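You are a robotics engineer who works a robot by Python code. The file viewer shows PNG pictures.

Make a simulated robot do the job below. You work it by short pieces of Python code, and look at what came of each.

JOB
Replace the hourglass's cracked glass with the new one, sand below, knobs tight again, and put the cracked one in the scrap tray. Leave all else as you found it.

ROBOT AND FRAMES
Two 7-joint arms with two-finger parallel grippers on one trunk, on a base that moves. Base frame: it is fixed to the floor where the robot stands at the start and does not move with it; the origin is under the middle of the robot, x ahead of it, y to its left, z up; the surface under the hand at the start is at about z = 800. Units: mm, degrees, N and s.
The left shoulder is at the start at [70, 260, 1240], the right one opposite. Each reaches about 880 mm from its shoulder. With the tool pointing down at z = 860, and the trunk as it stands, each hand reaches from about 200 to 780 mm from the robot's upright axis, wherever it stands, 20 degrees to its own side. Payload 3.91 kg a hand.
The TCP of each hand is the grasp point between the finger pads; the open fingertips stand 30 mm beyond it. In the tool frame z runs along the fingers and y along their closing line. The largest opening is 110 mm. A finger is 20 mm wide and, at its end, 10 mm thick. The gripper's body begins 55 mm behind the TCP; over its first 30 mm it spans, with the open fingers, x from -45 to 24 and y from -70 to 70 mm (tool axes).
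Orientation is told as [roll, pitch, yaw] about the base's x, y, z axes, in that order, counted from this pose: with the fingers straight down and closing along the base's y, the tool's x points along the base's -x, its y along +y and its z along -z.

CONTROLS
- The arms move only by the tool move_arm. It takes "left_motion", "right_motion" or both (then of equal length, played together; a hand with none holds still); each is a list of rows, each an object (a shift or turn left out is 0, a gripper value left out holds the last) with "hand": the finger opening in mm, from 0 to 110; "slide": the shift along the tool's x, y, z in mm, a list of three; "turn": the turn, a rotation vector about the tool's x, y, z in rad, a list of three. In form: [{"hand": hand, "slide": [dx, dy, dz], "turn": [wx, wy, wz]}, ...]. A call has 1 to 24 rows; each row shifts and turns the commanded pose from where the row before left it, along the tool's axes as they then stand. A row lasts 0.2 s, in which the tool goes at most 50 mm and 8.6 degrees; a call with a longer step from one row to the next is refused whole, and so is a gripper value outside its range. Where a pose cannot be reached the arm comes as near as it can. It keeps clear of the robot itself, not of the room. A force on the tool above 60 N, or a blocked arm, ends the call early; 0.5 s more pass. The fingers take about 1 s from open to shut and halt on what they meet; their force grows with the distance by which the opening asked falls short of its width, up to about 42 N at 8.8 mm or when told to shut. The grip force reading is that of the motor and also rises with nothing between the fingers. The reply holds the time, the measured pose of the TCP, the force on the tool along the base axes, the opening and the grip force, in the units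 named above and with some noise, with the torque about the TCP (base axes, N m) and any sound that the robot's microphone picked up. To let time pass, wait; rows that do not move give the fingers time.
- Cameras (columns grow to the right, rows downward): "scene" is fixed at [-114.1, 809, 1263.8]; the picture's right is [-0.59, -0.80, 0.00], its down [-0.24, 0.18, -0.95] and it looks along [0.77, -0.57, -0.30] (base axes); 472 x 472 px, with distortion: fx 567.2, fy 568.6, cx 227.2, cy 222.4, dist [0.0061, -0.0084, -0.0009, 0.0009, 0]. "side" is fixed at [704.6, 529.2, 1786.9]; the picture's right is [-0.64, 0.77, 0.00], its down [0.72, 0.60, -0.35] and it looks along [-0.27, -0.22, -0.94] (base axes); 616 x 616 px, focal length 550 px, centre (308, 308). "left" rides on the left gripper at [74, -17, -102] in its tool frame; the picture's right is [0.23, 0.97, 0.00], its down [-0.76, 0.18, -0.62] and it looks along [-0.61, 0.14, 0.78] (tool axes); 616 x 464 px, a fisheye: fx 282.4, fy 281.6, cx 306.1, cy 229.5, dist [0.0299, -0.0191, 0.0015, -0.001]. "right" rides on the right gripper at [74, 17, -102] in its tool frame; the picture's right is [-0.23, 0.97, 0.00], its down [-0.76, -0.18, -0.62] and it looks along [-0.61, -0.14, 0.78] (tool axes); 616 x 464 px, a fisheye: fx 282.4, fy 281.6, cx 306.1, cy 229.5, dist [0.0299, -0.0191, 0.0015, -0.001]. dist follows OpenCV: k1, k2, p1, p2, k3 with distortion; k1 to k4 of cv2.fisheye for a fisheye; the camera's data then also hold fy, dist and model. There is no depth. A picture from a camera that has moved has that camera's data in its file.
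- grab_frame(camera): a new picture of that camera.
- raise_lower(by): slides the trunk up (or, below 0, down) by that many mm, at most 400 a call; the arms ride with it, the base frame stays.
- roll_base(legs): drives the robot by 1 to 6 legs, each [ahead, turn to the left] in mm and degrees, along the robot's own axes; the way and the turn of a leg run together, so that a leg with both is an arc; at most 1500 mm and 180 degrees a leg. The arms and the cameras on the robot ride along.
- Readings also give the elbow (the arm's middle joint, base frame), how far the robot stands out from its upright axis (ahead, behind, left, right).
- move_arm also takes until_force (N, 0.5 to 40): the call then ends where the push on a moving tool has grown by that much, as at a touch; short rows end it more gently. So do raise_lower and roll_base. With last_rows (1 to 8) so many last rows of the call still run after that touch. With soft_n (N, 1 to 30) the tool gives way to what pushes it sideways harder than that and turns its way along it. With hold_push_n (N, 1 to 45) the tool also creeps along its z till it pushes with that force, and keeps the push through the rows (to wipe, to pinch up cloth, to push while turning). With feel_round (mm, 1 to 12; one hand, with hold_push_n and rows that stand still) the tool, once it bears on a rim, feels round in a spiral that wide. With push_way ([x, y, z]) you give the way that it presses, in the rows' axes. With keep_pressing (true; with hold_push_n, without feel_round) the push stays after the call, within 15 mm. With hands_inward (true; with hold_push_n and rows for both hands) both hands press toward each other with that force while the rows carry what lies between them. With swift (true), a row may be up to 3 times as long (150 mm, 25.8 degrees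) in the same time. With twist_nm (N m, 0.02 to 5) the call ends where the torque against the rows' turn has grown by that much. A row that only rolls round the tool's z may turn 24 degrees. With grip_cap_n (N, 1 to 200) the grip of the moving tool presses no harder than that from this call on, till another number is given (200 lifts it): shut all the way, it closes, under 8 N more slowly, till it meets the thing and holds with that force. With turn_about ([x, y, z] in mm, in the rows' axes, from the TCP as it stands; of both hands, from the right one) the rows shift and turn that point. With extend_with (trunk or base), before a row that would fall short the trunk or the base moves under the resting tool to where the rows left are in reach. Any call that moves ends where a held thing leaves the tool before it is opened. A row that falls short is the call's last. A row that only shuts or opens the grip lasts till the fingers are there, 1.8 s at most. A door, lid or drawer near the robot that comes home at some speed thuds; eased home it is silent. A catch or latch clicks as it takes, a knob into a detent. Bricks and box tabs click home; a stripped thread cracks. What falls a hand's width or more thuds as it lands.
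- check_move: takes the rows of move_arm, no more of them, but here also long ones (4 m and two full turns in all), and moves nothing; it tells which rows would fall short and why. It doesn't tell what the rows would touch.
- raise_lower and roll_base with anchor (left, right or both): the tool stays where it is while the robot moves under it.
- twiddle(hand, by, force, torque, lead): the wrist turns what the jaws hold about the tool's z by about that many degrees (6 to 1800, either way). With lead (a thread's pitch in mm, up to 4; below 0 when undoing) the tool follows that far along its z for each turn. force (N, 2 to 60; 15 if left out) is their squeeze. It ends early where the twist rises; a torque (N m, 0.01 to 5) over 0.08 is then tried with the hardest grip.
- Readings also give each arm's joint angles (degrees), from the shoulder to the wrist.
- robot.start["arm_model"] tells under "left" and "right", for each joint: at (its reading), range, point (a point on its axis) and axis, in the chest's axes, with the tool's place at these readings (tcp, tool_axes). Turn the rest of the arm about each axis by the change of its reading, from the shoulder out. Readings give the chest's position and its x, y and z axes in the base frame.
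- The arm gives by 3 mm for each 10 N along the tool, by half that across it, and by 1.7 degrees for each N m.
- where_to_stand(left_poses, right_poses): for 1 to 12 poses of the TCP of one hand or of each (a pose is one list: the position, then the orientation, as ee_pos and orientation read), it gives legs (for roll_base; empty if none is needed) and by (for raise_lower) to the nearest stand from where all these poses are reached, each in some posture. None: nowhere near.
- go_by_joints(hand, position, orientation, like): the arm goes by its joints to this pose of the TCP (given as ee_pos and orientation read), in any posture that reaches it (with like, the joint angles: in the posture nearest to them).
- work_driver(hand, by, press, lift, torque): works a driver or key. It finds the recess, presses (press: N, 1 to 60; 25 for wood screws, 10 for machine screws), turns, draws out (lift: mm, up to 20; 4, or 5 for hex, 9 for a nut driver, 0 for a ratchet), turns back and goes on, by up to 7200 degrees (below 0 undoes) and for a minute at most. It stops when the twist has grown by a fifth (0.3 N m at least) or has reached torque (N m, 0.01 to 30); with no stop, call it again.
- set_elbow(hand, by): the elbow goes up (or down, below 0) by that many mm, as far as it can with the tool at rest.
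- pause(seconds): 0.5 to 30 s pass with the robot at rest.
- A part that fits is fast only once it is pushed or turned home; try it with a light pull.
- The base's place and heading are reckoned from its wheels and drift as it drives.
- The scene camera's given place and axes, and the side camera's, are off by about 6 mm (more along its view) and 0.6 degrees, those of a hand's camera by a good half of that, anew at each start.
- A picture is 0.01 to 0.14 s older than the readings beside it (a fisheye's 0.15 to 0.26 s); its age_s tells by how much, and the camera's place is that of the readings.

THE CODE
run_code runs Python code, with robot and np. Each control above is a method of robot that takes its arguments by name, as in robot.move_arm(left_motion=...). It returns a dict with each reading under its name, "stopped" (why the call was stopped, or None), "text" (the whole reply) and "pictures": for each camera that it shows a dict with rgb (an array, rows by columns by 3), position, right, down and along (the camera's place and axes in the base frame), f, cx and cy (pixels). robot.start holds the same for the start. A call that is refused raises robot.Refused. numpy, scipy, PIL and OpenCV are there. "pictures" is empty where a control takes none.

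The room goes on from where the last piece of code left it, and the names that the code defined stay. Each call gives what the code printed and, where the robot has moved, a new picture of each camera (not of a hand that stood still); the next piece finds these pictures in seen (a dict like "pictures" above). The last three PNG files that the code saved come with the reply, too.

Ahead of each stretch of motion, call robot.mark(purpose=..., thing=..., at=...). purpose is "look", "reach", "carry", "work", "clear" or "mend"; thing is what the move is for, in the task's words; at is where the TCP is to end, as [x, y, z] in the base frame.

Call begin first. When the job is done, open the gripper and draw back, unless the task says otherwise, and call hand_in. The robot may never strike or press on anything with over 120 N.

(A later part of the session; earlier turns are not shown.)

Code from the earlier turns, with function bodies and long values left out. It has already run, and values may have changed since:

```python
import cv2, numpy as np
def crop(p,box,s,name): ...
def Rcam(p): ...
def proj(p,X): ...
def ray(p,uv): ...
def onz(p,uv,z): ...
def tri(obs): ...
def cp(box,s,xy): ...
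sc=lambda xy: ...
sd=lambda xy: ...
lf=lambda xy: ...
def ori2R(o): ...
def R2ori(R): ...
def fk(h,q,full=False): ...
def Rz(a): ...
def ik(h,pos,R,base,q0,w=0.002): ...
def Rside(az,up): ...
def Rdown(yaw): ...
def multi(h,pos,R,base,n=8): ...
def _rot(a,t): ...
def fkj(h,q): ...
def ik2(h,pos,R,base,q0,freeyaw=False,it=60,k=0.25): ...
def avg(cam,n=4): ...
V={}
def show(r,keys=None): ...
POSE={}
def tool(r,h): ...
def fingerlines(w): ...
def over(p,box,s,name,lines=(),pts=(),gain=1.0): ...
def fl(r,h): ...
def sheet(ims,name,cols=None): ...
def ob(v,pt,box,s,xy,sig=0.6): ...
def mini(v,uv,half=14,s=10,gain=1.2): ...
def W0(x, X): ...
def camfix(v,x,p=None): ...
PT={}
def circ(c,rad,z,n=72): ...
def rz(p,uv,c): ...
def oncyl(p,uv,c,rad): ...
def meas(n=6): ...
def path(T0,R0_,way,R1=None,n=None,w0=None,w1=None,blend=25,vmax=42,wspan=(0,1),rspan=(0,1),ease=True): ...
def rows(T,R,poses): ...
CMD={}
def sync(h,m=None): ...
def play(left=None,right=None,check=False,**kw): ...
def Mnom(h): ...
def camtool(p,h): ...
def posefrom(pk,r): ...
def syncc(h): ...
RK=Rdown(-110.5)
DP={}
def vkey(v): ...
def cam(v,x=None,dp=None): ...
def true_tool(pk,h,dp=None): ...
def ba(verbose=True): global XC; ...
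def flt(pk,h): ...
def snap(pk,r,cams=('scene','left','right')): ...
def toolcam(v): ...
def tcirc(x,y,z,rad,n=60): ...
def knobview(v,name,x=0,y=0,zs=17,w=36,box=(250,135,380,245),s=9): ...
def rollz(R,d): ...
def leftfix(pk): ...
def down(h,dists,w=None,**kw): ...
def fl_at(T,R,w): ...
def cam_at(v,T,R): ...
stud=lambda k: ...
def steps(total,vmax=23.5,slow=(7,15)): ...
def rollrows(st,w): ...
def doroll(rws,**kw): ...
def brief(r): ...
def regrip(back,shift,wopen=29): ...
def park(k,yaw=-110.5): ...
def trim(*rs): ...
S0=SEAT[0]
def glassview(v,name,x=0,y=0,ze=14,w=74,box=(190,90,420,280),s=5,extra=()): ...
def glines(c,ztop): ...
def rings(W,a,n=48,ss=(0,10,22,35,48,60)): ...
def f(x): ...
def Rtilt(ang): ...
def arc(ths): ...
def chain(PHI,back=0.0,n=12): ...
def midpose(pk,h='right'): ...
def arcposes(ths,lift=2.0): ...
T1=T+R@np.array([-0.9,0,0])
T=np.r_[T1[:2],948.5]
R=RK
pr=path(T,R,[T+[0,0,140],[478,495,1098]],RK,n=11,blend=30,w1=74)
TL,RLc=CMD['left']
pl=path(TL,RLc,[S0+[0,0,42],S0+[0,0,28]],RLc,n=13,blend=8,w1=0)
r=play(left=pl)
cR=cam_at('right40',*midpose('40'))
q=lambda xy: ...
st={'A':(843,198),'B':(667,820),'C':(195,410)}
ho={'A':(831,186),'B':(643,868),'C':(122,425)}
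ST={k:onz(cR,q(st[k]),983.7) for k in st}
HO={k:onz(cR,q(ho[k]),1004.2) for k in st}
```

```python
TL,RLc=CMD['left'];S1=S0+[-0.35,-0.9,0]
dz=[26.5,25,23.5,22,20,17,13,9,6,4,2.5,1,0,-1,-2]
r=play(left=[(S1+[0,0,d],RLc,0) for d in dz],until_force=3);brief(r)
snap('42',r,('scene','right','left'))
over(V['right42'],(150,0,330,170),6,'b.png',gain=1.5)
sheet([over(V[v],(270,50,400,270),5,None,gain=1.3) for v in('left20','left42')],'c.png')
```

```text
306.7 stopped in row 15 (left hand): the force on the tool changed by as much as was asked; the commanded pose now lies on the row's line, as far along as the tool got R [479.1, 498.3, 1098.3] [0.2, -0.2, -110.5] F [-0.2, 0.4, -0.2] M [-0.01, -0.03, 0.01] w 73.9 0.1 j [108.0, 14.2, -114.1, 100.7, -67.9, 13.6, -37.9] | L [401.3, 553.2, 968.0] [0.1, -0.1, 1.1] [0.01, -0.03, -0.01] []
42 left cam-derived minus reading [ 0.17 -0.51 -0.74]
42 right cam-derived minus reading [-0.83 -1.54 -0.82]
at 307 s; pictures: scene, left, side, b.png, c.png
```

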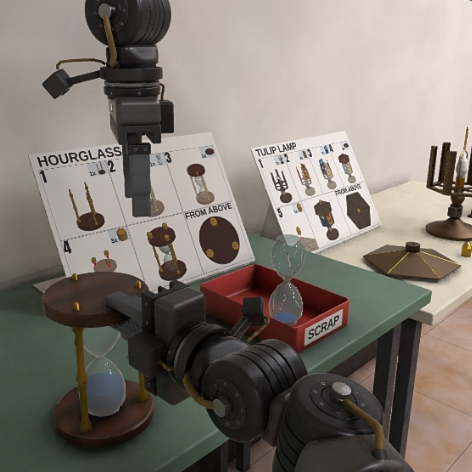

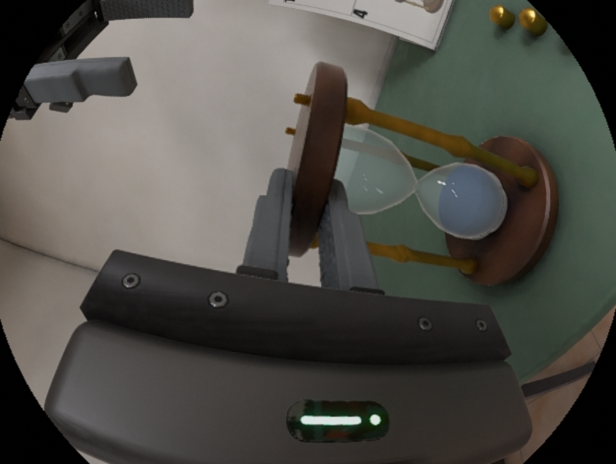

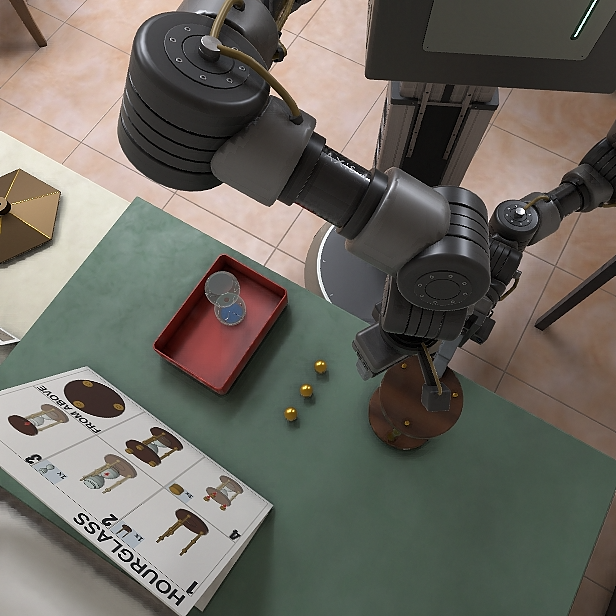

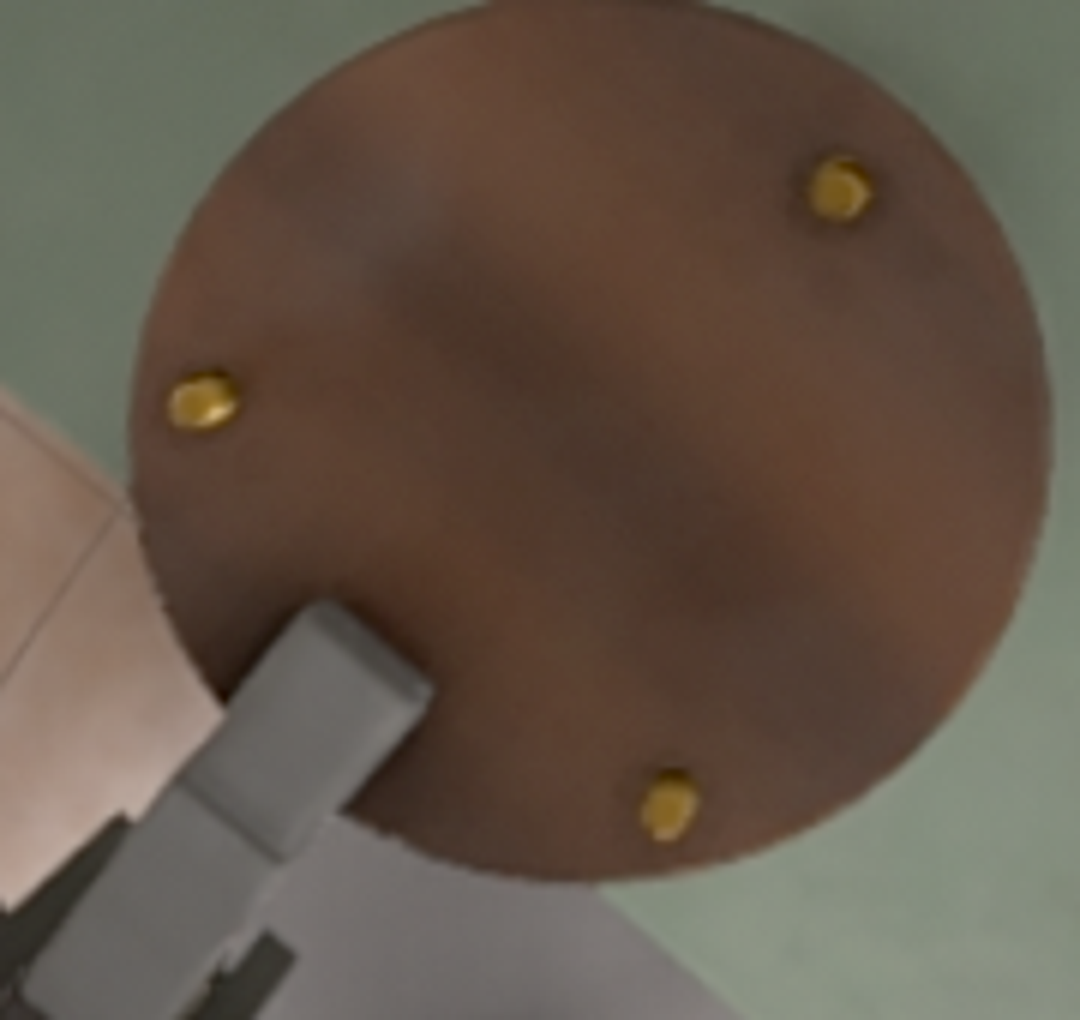

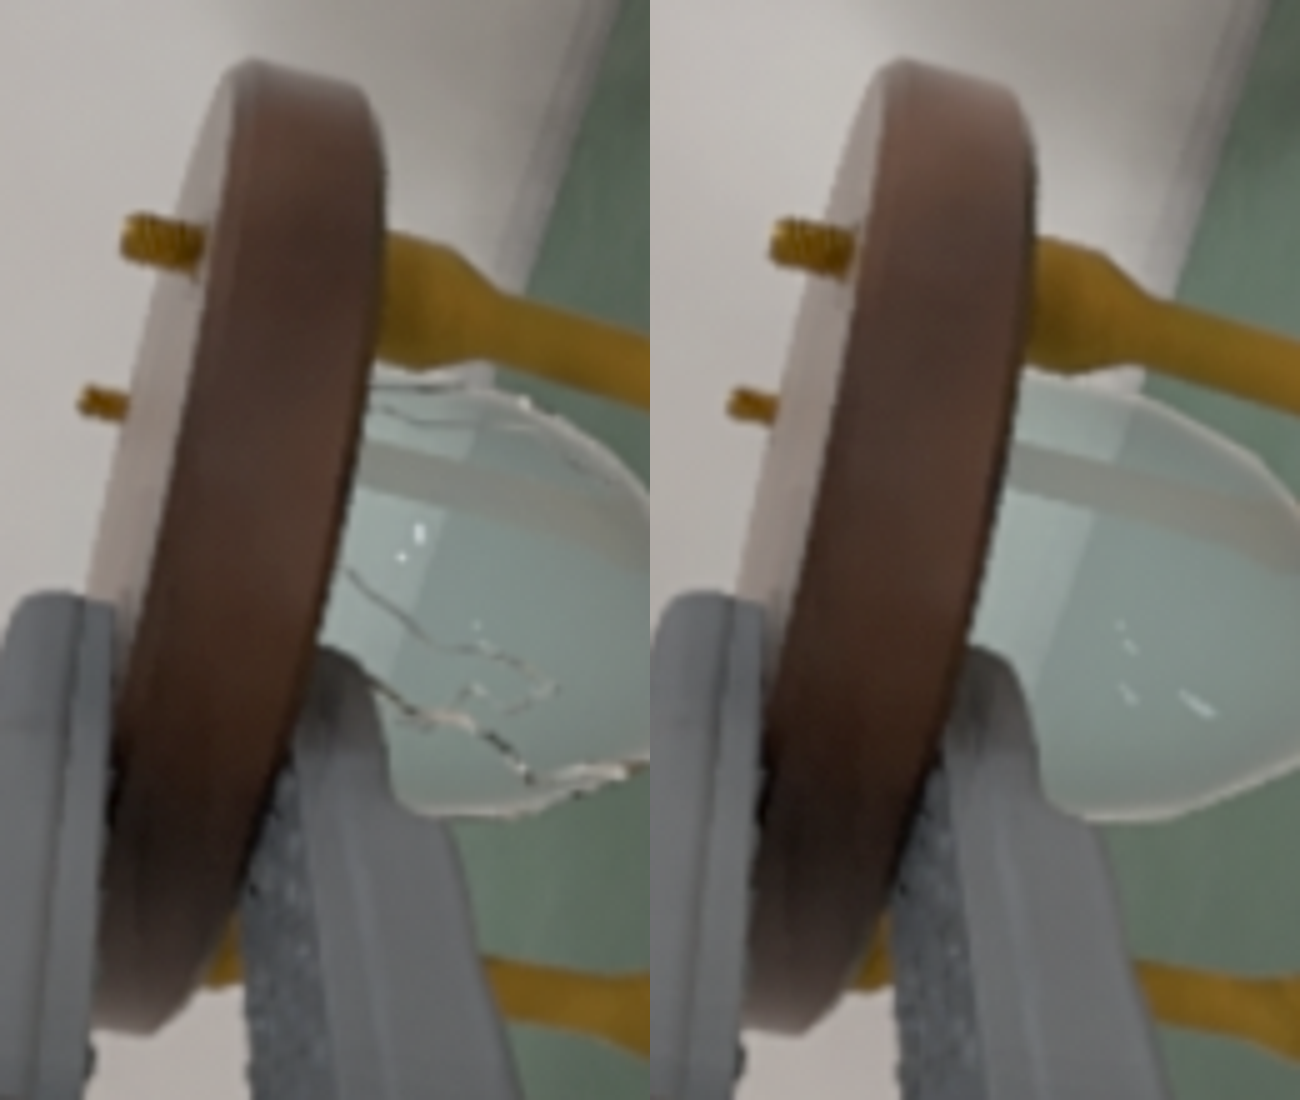

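```python
CMD['left']=(S1.copy(),RLc)
CMD['right']=(np.array([478.8,497.0,1098.0]),ori2R([0.2,-0.05,-110.5]))
KP={'B':np.array([495.3,396.1]),'C':np.array([545.8,406.0]),'A':np.array([595.7,411.3])}
def tohover(k,name,first=None):
    T,R=CMD['right'];p=KP[k]
    way=([np.r_[T[:2],1062]] if T[2]<1050 else [])+[np.r_[p+[-3,12],1060],np.r_[p,960],np.r_[p,862]]
    pr=path(T,R,way,RK,blend=([16] if T[2]<1050 else [])+[50,40],vmax=34,w0=first,w1=38,rspan=(0.12,0.9),wspan=(0.15,0.6))
    assert len(pr)<=24,len(pr)
    robot.mark(purpose='reach',thing=name,at=[float(p[0]),float(p[1]),834.])
    r=play(right=pr);brief(r);return r
r=tohover('B','knob to screw on first',74)
snap('43',r,('right',));knobview('right43','a.png',zs=r['right_ee_pos'][2]-816.6,w=38,box=(250,110,380,220));
```

```text
309.6 None R [495.1, 396.4, 861.9] [0.1, -0.3, -110.6] F [-0.4, 0.1, -0.4] M [-0.03, 0.04, 0.01] w 43.1 0.1 j [81.9, 23.7, -124.1, 96.3, -53.7, -11.1, -52.1] | L [401.3, 553.1, 968.0] [-0.6, -1.1, 1.3] [-0.02, 0.01, 0.0] []
43 right cam-derived minus reading [ 0.17 -0.39 -1.01]
at 310 s; pictures: scene, right, side, a.png
```

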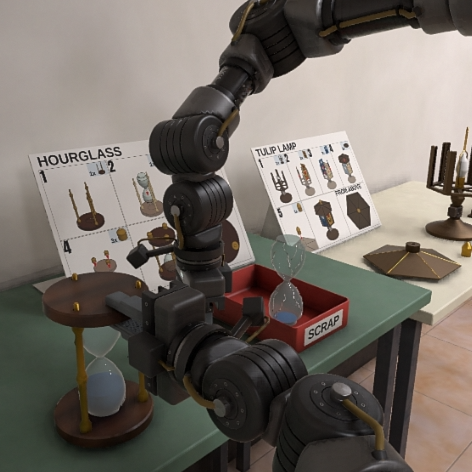

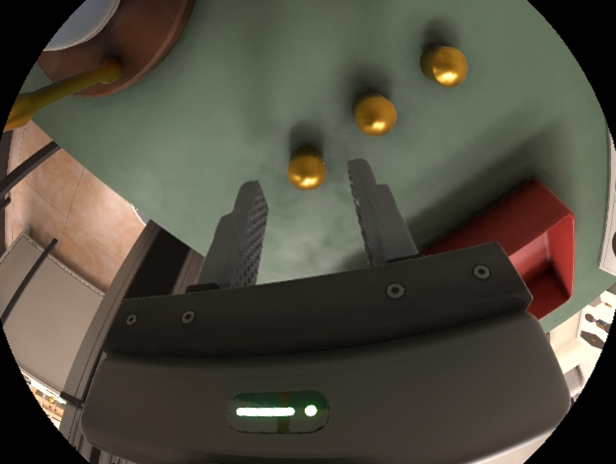

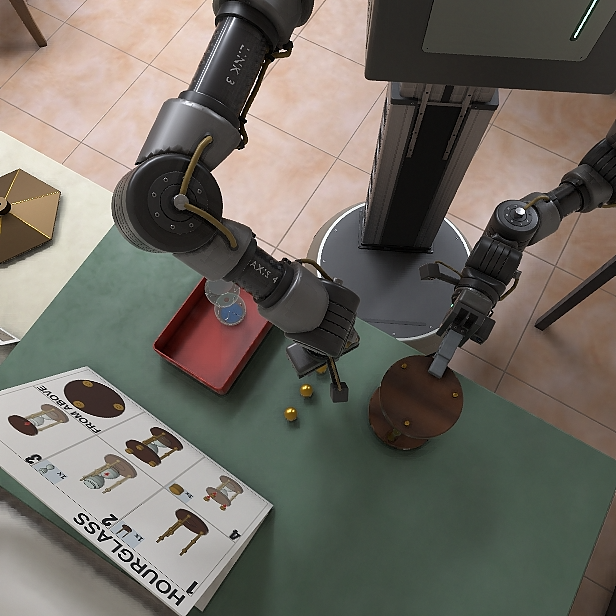

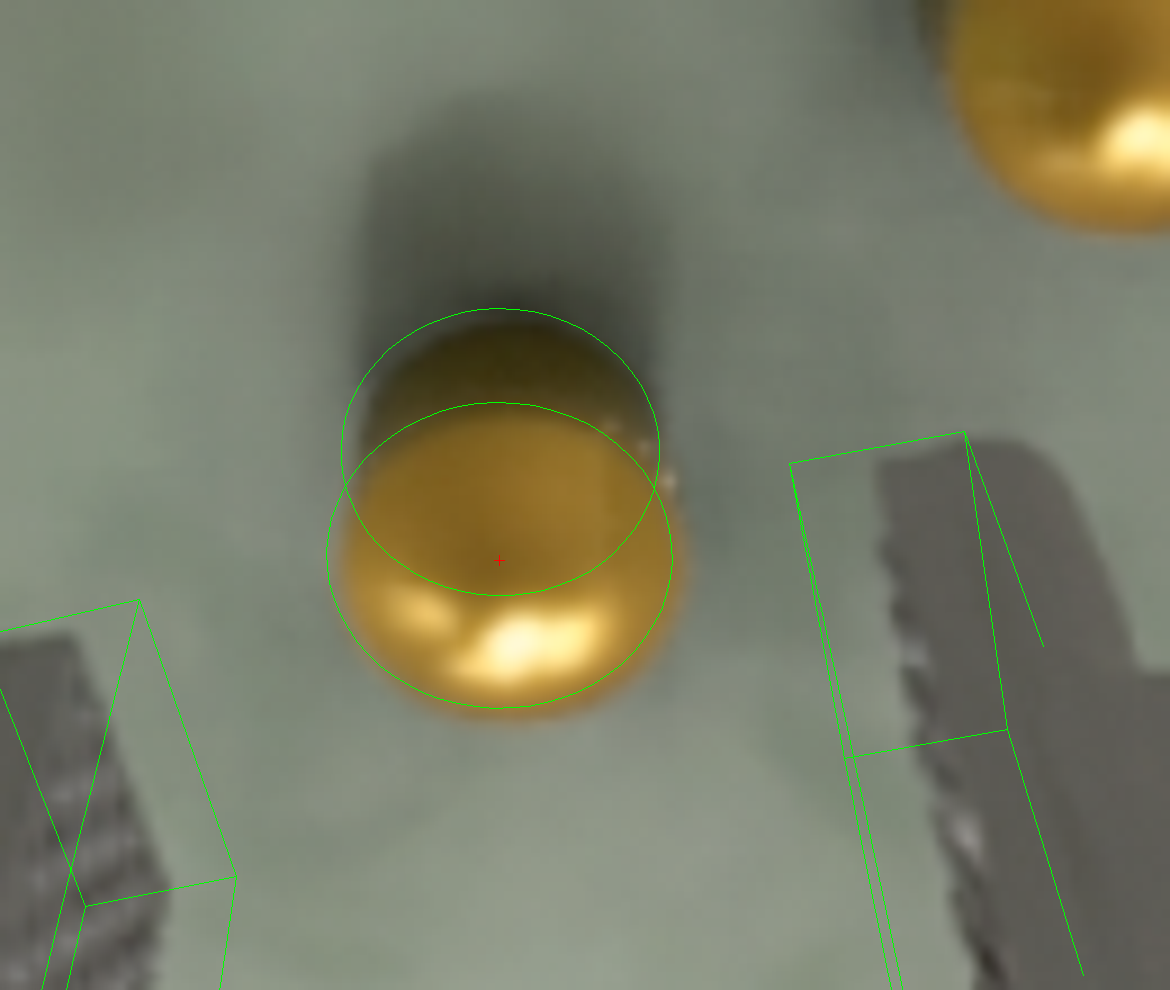

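```python
def pick(dx,dy,dz):
    T,R=CMD['right'];T1=T+R@np.array([dx,dy,0]);
    pr=[(T1-[0,0,dz*f],R,w) for f,w in ((0.15,36),(0.45,36),(0.75,36),(0.93,32),(1,28))]
    r=play(right=pr,grip_cap_n=15);brief(r)
    r=play(right=[(pr[-1][0],R,0)]);brief(r);return r
r=pick(-0.9,0.5,27.6)
snap('44',r,('right',));knobview('right44','a.png',zs=17.3,w=r['right_width']);
```

```text
310.9 None R [494.2, 394.0, 834.6] [0.1, -0.3, -110.6] F [-0.3, 0.3, 0.9] M [-0.01, 0.0, 0.01] w 28.1 0.0 j [78.7, 23.0, -124.8, 92.7, -51.5, -11.9, -54.6] | L [401.3, 553.1, 968.0] [-0.4, 0.1, 1.1] [-0.03, 0.02, 0.0] []
311.9 None R [494.6, 393.9, 834.5] [0.1, -0.3, -110.6] F [0.0, 0.6, -0.4] M [-0.04, 0.0, -0.01] w 21.9 12.5 j [78.7, 23.0, -124.7, 92.6, -51.4, -11.8, -54.7] | L [401.3, 553.1, 968.0] [-0.1, 0.1, 1.3] [-0.03, -0.01, 0.0] []
44 right cam-derived minus reading [ 0.75 -0.09 -0.56]
at 312 s; pictures: scene, right, side, a.png
```

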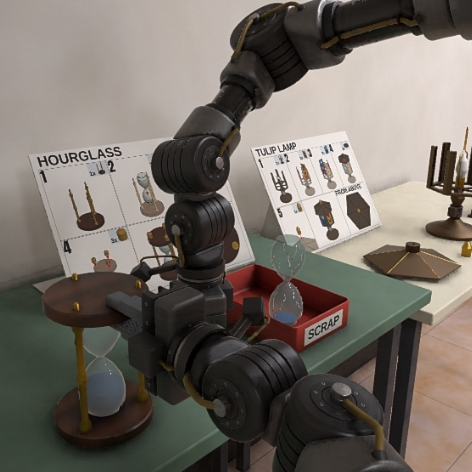

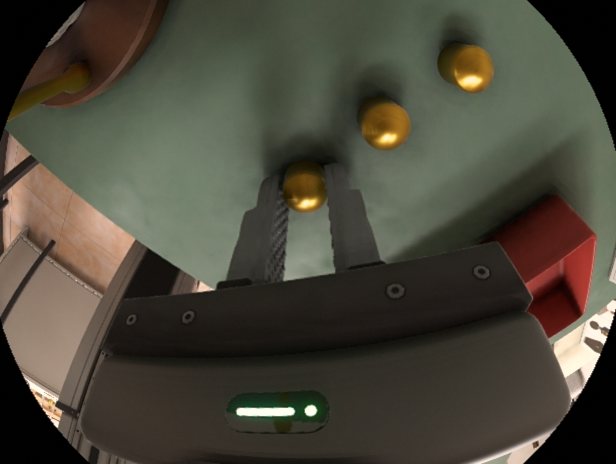

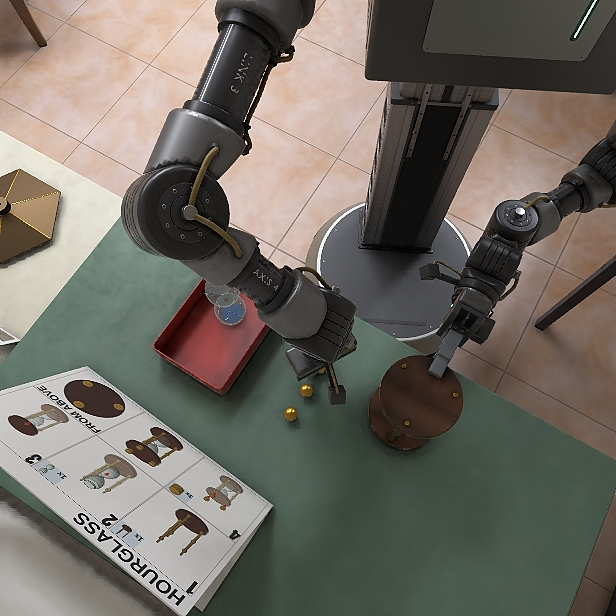

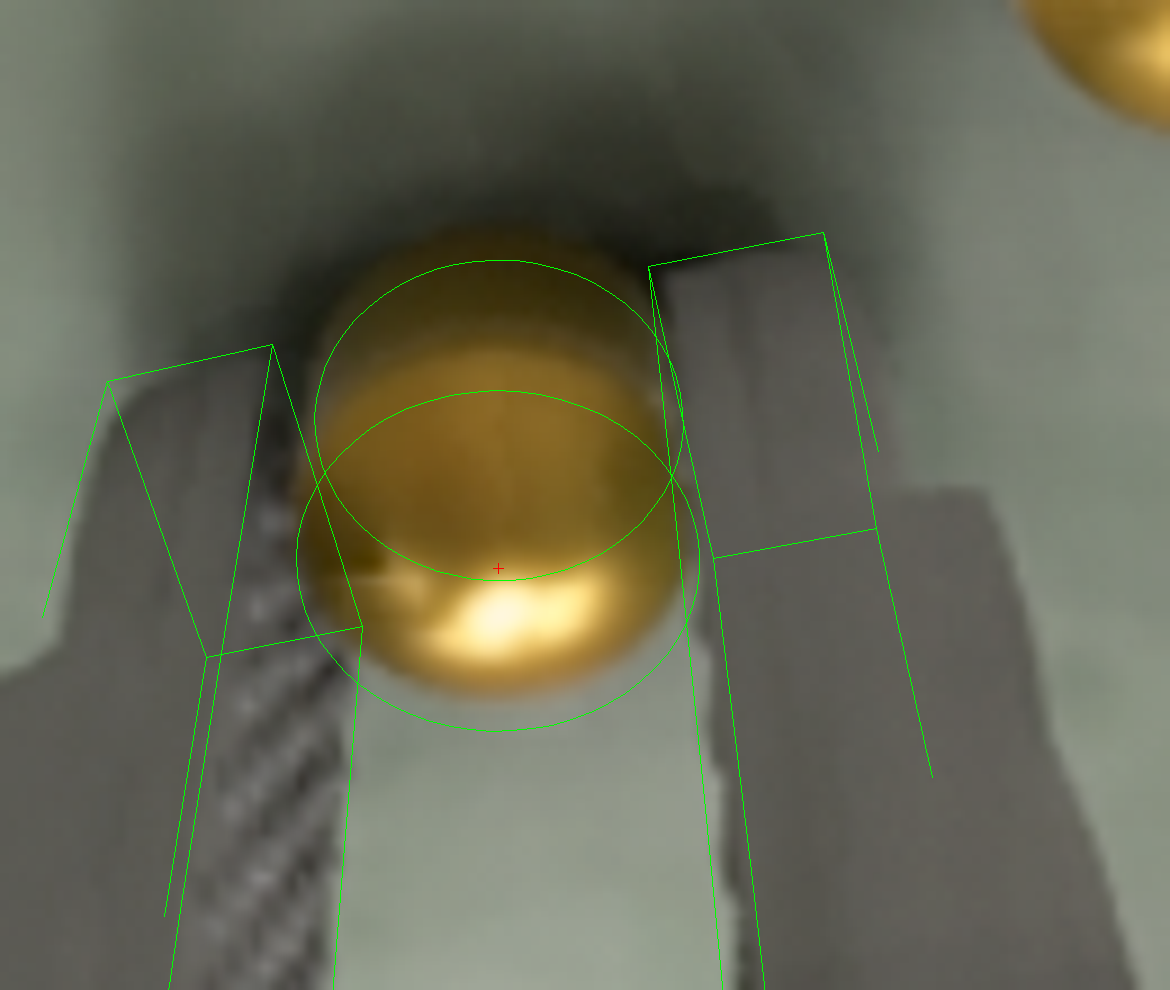

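```python
KOFF=np.array([2.2,0,0])
STUD={k:PT[k][:2]+[0.3,0.2] for k in 'ABC'}
def tostud(k,yaw,name,zh=1021.5):
    T,R=CMD['right'];R1=Rdown(yaw);p=STUD[k]-(R1@KOFF)[:2]
    pr=path(T,R,[T+[0,0,130],np.r_[T[:2]+0.12*(p-T[:2]),1062],np.r_[p,1062],np.r_[p,1042]],R1,blend=[40,45,15],n=20,w1=0,rspan=(0.42,1.0)) if False else None
    return p,R1
T,R=CMD['right'];p,R1=tostud('B',-20,'')
pr=path(T,R,[np.r_[T[:2],1066],np.r_[p,1066],np.r_[p,1044]],R1,blend=[45,16],n=21,w1=0,rspan=(0.36,1.0))+[(np.r_[p,z],R1,0) for z in (1036,1027,1021.5)]
print([(np.round(x[0]).tolist(),round(R2ori(x[1])[2])) for x in pr]);print(max(np.degrees(np.linalg.norm(x['turn'])) for x in rows(T,R,pr)))
```

```text
[([495.0, 395.0, 839.0], -110), ([495.0, 395.0, 849.0], -110), ([495.0, 395.0, 864.0], -110), ([495.0, 395.0, 885.0], -110), ([495.0, 395.0, 905.0], -110), ([495.0, 395.0, 925.0], -110), ([495.0, 395.0, 945.0], -110), ([495.0, 395.0, 965.0], -110), ([495.0, 395.0, 985.0], -102), ([495.0, 395.0, 1005.0], -95), ([495.0, 395.0, 1025.0], -87), ([494.0, 399.0, 1044.0], -79), ([490.0, 411.0, 1059.0], -71), ([483.0, 429.0, 1065.0], -63), ([476.0, 448.0, 1066.0], -55), ([469.0, 466.0, 1066.0], -47), ([462.0, 485.0, 1066.0], -40), ([455.0, 504.0, 1066.0], -32), ([451.0, 516.0, 1059.0], -26), ([450.0, 517.0, 1049.0], -22), ([450.0, 517.0, 1044.0], -20), ([450.0, 517.0, 1036.0], -20), ([450.0, 517.0, 1027.0], -20), ([450.0, 517.0, 1022.0], -20)]
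7.855902777777784
at 312 s; pictures: none, as the robot has not moved
```

```python
robot.mark(purpose='carry',thing='first knob back',at=[float(p[0]),float(p[1]),1013.])
r=play(right=pr);brief(r)
snap('45',r)
def leftfix(pk): DP[(pk,'left')]=np.r_[true_tool('4','left')[0]+[0.0,-0.3,0.3]-POSE[pk]['left_ee_pos'],0,0,0]
leftfix('45')
def axisline(k): return [np.array([np.r_[STUD[k],z] for z in np.linspace(976,1020,8)])]
def studmodel(k): return [circ(STUD[k],2.5,976,24),circ(STUD[k],2.5,983.7,24)]
over(cam('left45'),(225,45,330,150),10,'a.png',axisline('B')+studmodel('B'),gain=1.3)
over(cam('scene45'),(110,240,165,300),14,'b.png',axisline('B')+studmodel('B'),gain=1.4)
Tm,Rm=midpose('45');print(Tm,Tm+Rm@KOFF)
over(cam_at('right45',Tm,Rm),(260,60,510,280),5,'c.png',sum([studmodel(k) for k in 'ABC'],[])+[circ(np.mean(list(STUD.values()),0),60.5,976)],gain=1.4);
```

```text
317.1 None R [451.9, 518.8, 1020.6] [0.0, 0.2, -19.9] F [-0.1, 0.0, -0.7] M [0.01, -0.01, 0.0] w 21.9 12.7 j [102.0, 7.5, -121.2, 97.8, -59.1, 8.0, -124.9] | L [401.3, 553.2, 968.0] [0.3, -0.1, 1.2] [0.01, -0.02, -0.04] []
45 left cam-derived minus reading [ 0.14 -0.49 -0.75]
45 right cam-derived minus reading [-0.43 -0.55  0.76]
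[ 451.68  518.53 1020.98] [ 449.62  519.28 1020.99]
at 317 s; pictures: scene, right, side, a.png, b.png, c.png
```

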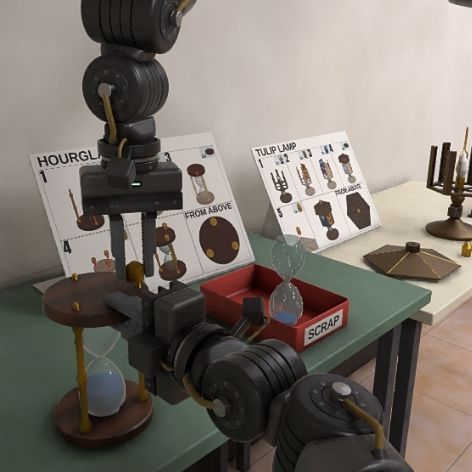

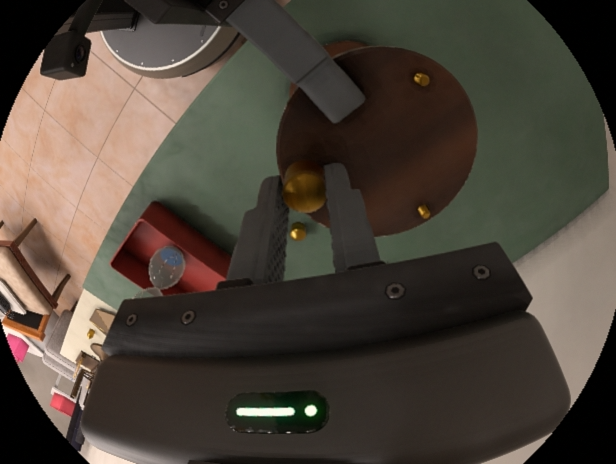

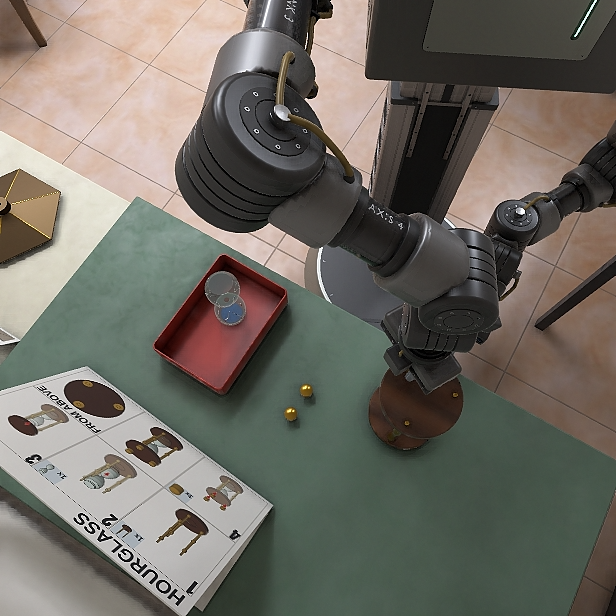

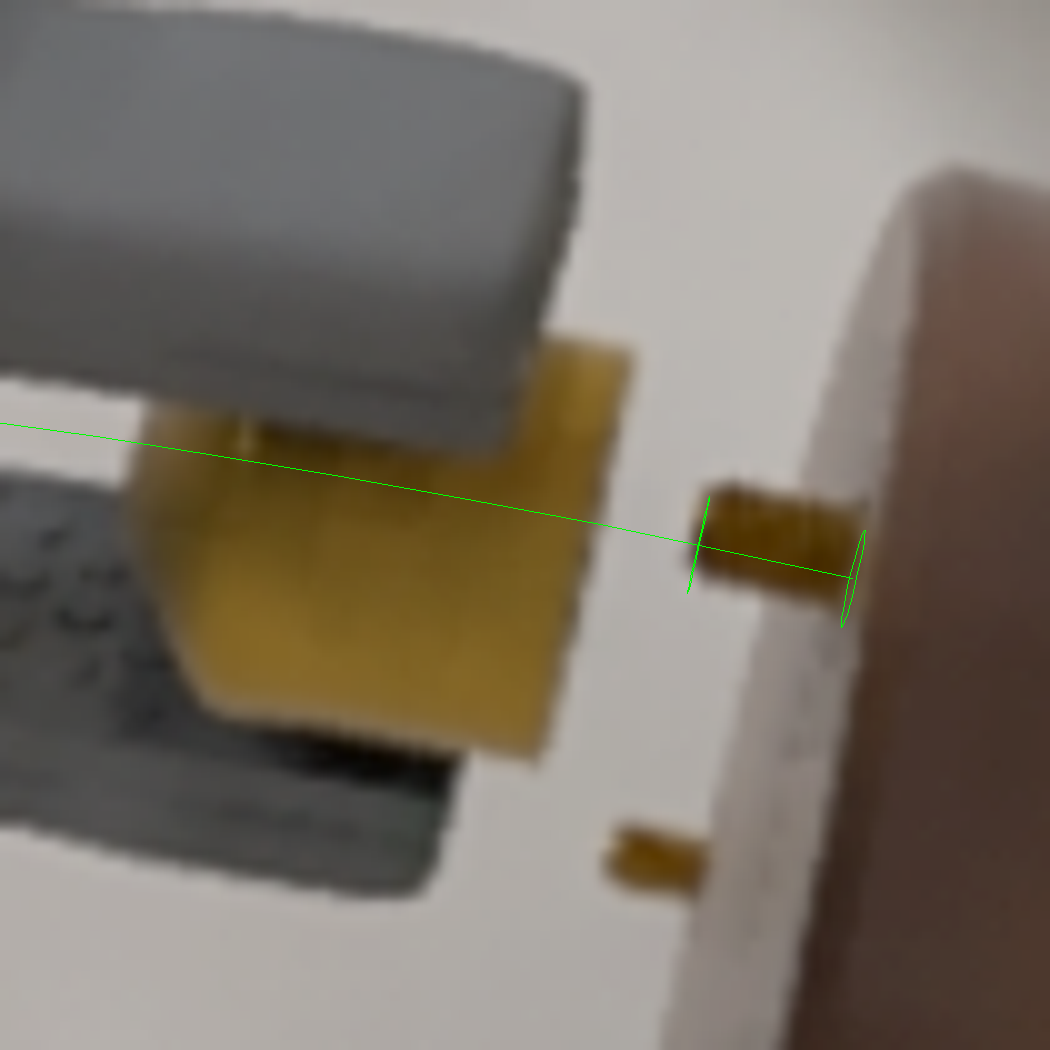

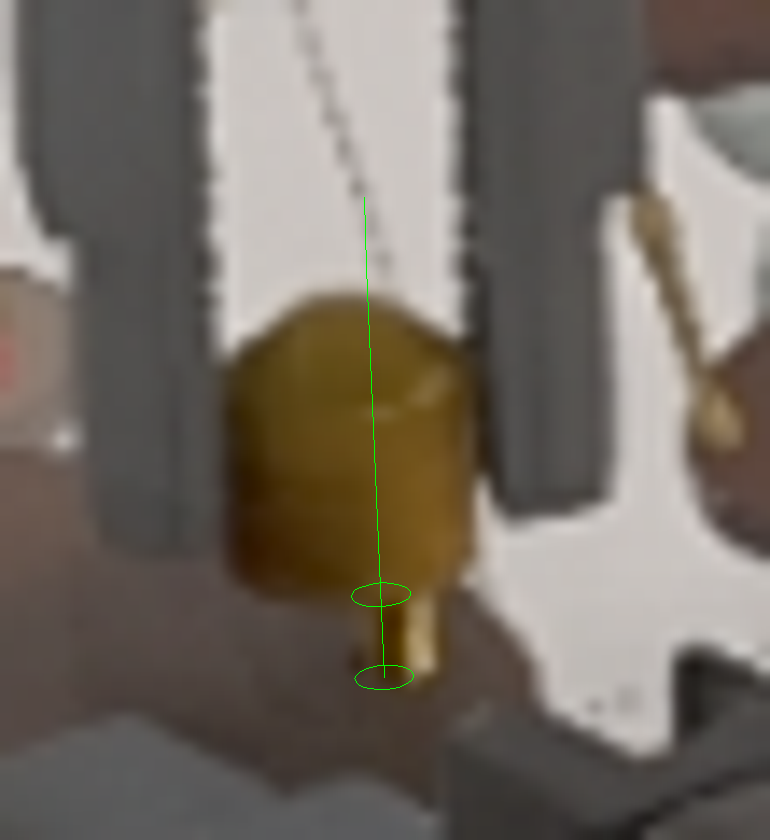

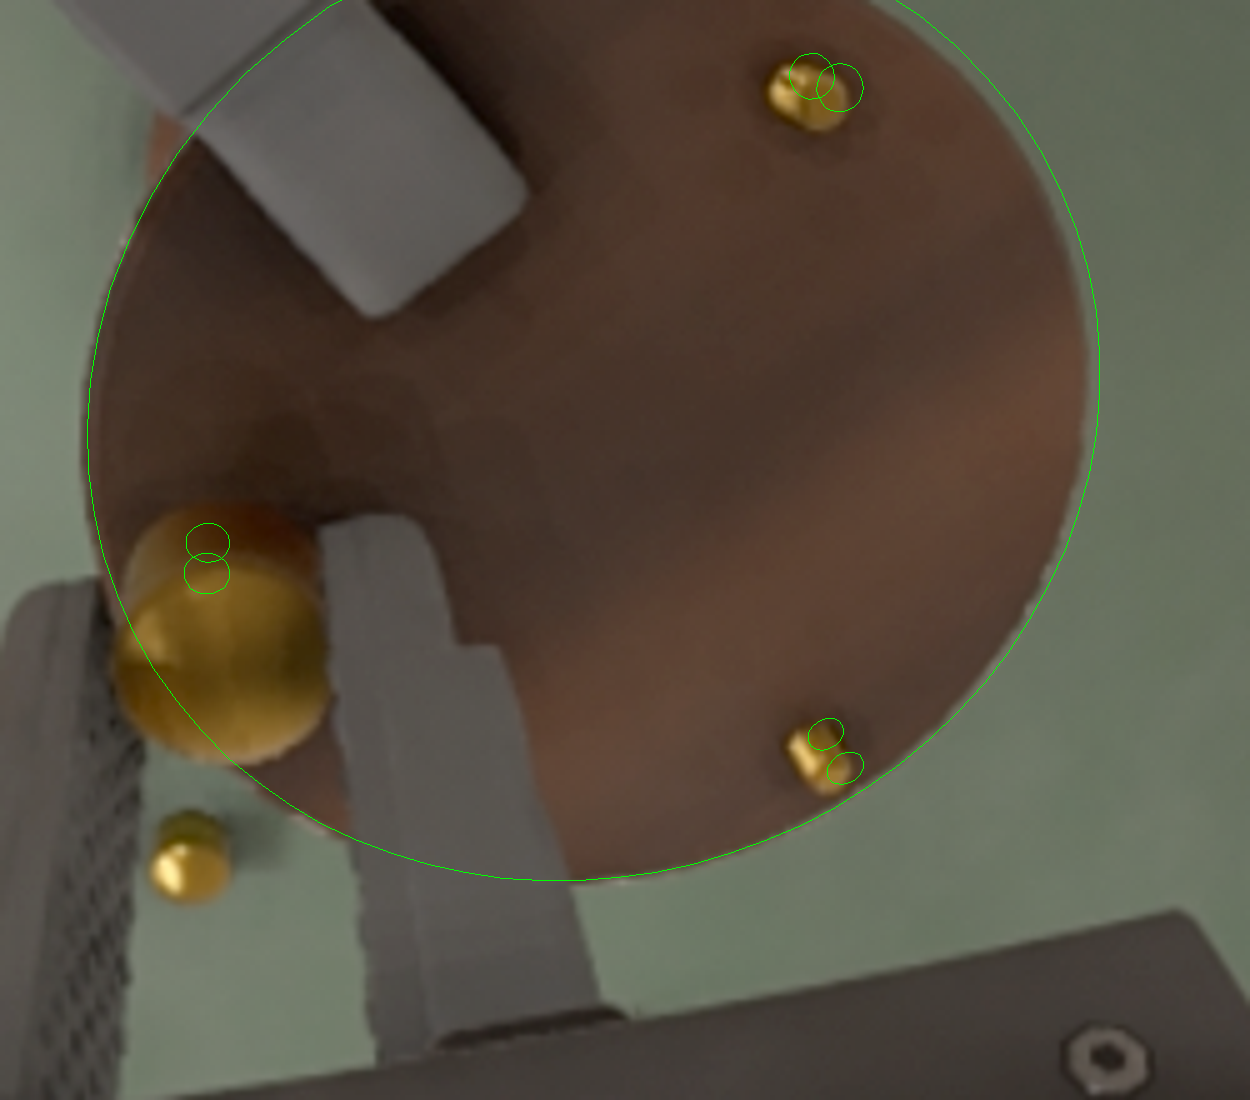

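```python
T,R=CMD['right'];T1=T+[-1.4,-3.2,-3.6]
r=play(right=[(T+(T1-T)*[0.7,0.7,0.3],R,0),(T+(T1-T)*[1,1,0.75],R,0),(T1,R,0)]);brief(r)
snap('46',r);leftfix('46')
over(cam('left46'),(235,45,340,150),10,'a.png',[],gain=1.3)
over(cam('scene46'),(110,240,165,300),14,'b.png',[],gain=1.4)
Tm,Rm=midpose('46');print(Tm,Tm+Rm@KOFF)
over(cam_at('right46',Tm,Rm),(260,60,510,280),5,'c.png',sum([studmodel(k) for k in 'ABC'],[]),gain=1.4);
```

```text
318.1 None R [450.9, 515.1, 1017.5] [0.0, 0.2, -19.9] F [0.0, -0.7, -0.4] M [-0.01, 0.02, 0.01] w 21.9 12.5 j [101.7, 7.8, -121.3, 98.5, -58.9, 7.3, -124.6] | L [401.3, 553.2, 968.0] [-0.4, 0.1, 1.4] [-0.01, 0.02, -0.03] []
46 left cam-derived minus reading [ 0.14 -0.48 -0.76]
46 right cam-derived minus reading [-0.34  0.01  0.34]
[ 450.73  515.11 1017.67] [ 448.66  515.86 1017.68]
at 318 s; pictures: scene, right, side, a.png, b.png, c.png
```

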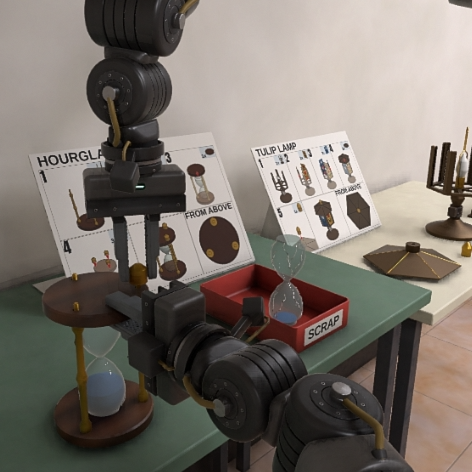

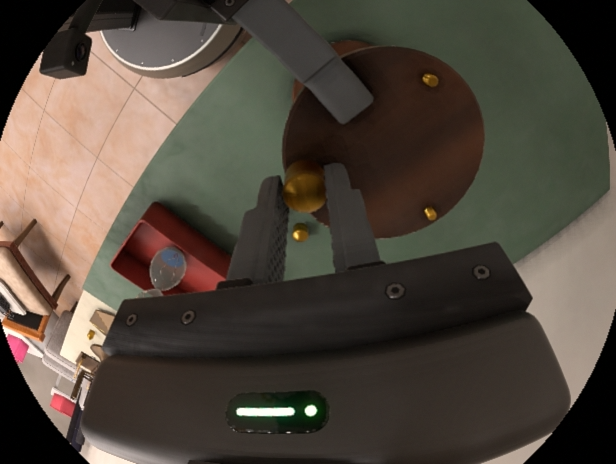

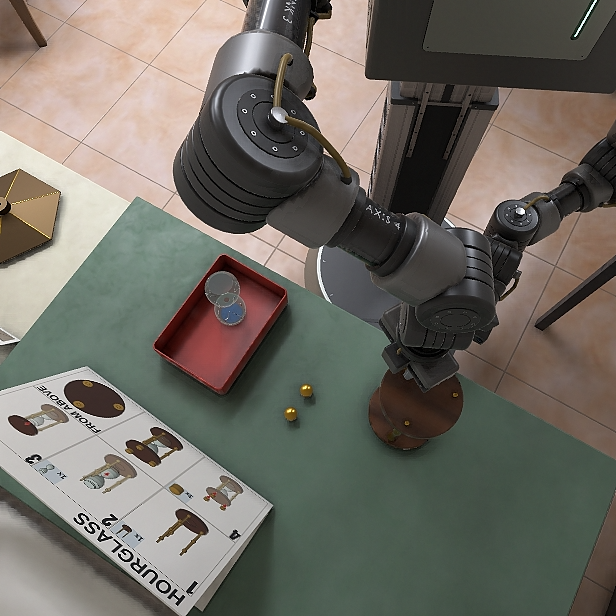

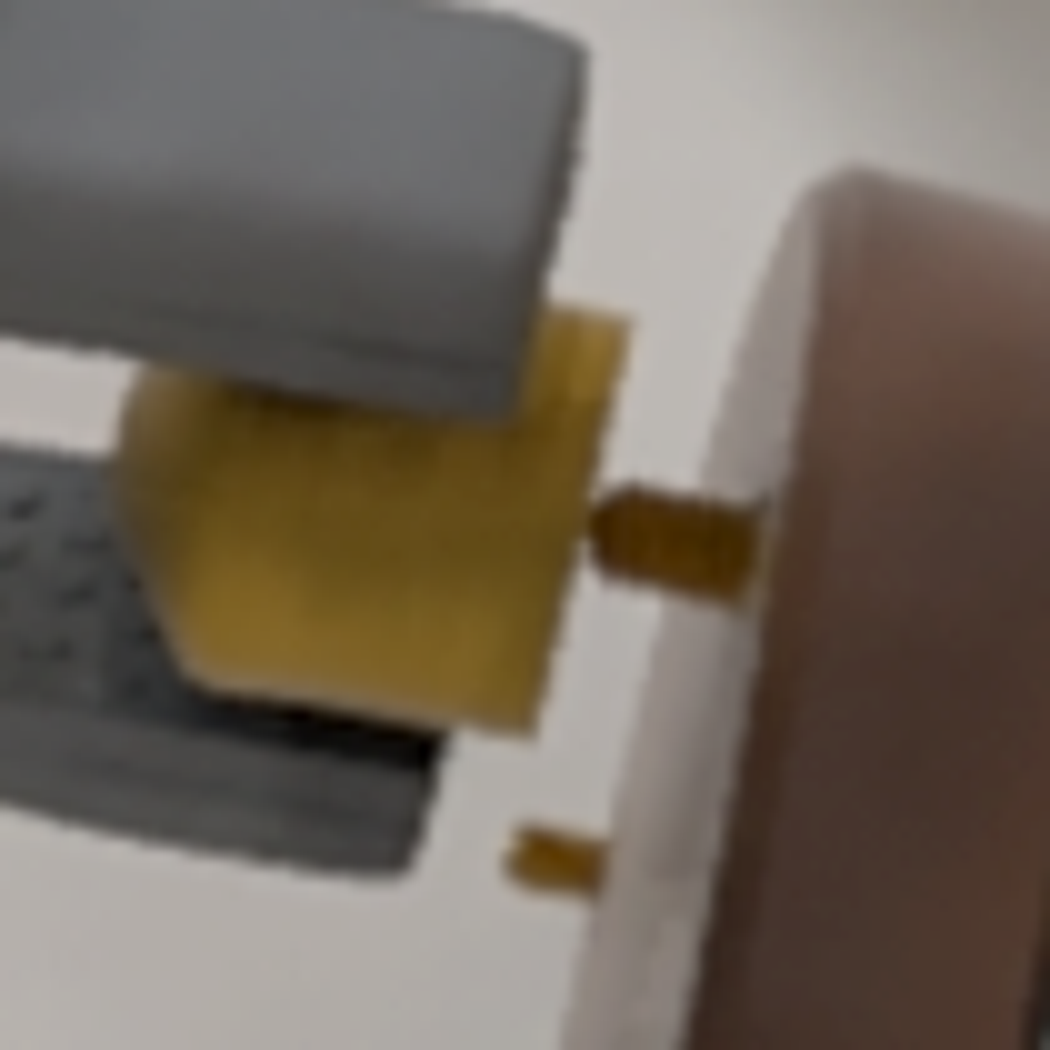

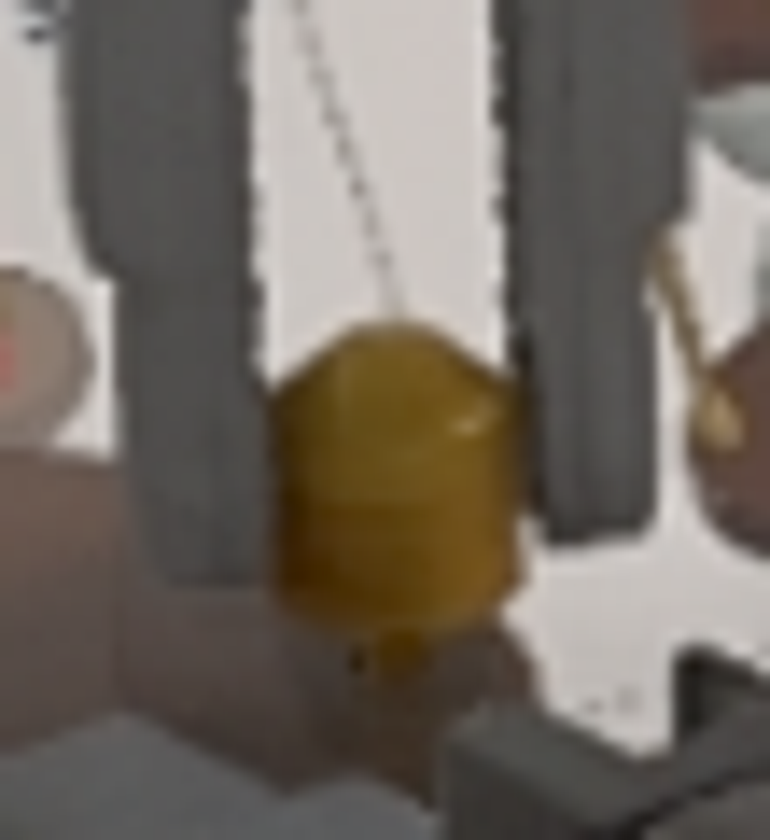

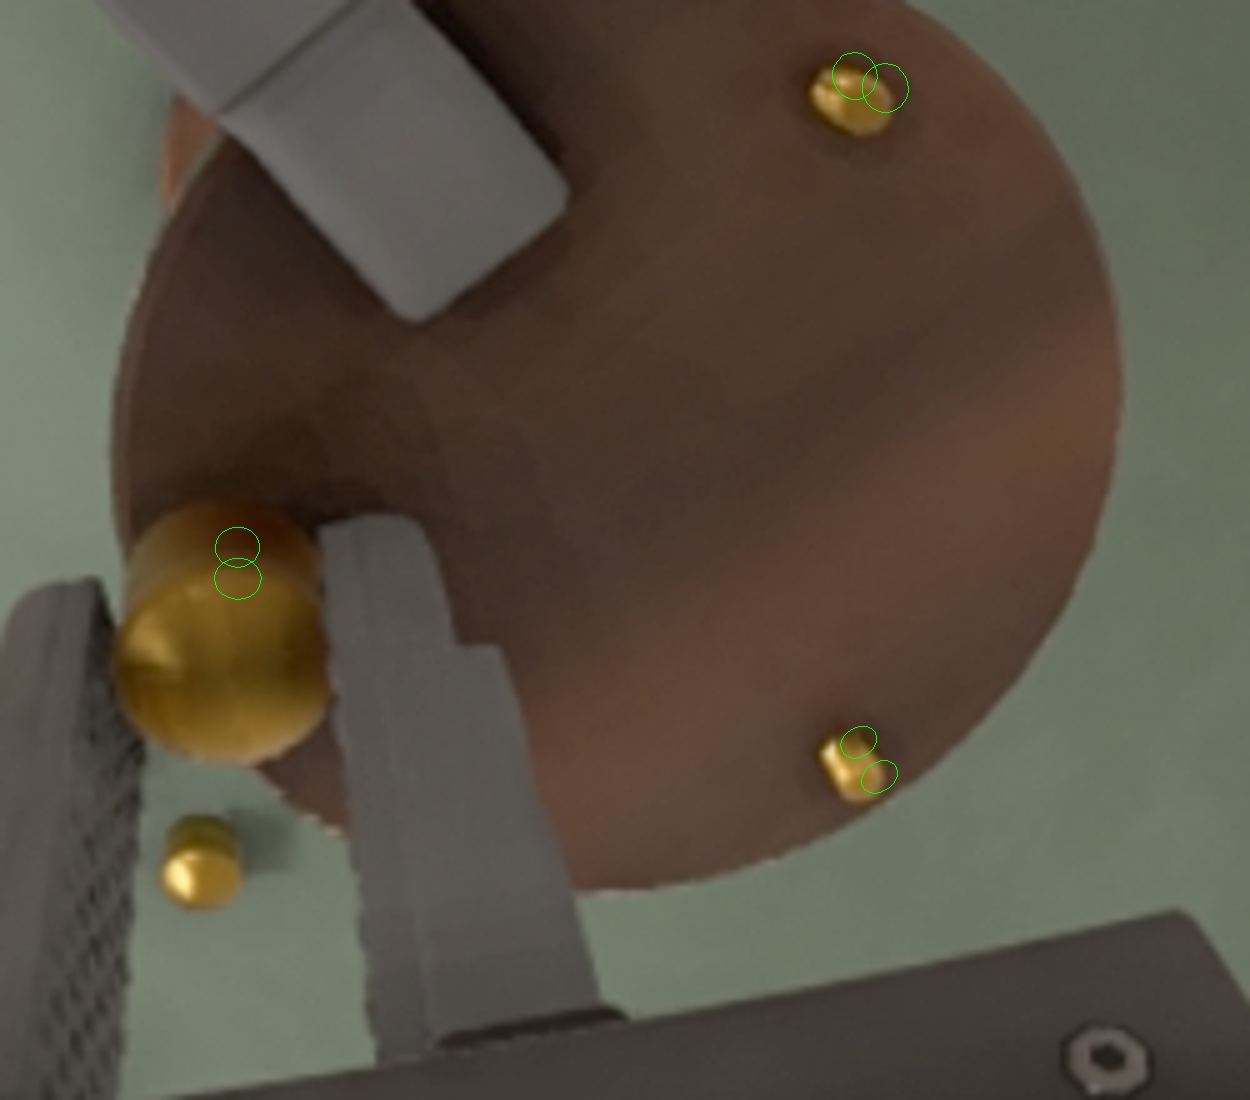

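```python
import inspect
print(CMD['right'][0], R2ori(CMD['right'][1]), KOFF)
```

```text
[ 448.9   514.14 1017.9 ] [  0.   0. -20.] [2.2 0.  0. ]
at 318 s; pictures: none, as the robot has not moved
```

```python
robot.mark(purpose='carry',thing='first knob onto its stud',at=[450.,515.,1012.])
r=down('right',[1.5,3,4.2,5.2,6.2,7.2],until_force=3.0);brief(r);print(r['text'])
snap('47',r)
```

```text
319.5 stopped in row 4 (right hand): the force on the tool changed by as much as was asked; the commanded pose now lies on the row's line, as far along as the tool got R [451.1, 513.8, 1013.8] [0.1, 0.2, -19.9] F [0.8, -0.5, 0.3] M [0.01, 0.03, -0.02] w 21.9 12.7 j [101.2, 7.8, -121.6, 98.2, -58.7, 6.9, -124.8] | L [401.3, 553.1, 968.0] [-0.1, -0.6, 0.7] [-0.02, 0.0, -0.01] []
time: 319.5
left_ee_pos: [401.3, 553.1, 968.0]
left_orientation: [-90.2, -0.1, 99.4]
left_ft_force: [-0.1, -0.6, 0.7]
left_wrist_torque: [-0.02, 0.0, -0.01]
left_width: 15.5
left_gripper_force: 41.5
left_joint angles: [4.1, 7.8, -55.8, 100.0, 29.4, -8.7, 93.9]
left_elbow: [-81.3, 589.0, 962.9]
right_ee_pos: [451.1, 513.8, 1013.8]
right_orientation: [0.1, 0.2, -19.9]
right_ft_force: [0.8, -0.5, 0.3]
right_wrist_torque: [0.01, 0.03, -0.02]
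right_width: 21.9
right_gripper_force: 12.7
right_joint angles: [101.2, 7.8, -121.6, 98.2, -58.7, 6.9, -124.8]
right_elbow: [518.1, 322.0, 1396.3]
right joints allow a turn about the tool's z of: [300.0, -50.0]
trunk travel left (down, up): [-848.0, 92.0]
robot x, y, heading: [-5.9, 288.4, 36.1]
stands out: [562.0, 284.0, 353.0, 352.0]
chest position: [-6.4, 290.5, 1338.9]
chest axes: [[0.8093, 0.5875, 0.0], [-0.5875, 0.8093, 0.0], [0.0, 0.0, 1.0]]
stopped in row 4 (right hand): the force on the tool changed by as much as was asked; the commanded pose now lies on the row's line, as far along as the tool got
47 left cam-derived minus reading [ 0.25 -0.5  -0.76]
47 right cam-derived minus reading [-1.17  0.61  0.02]
at 319 s; pictures: scene, right, side
```

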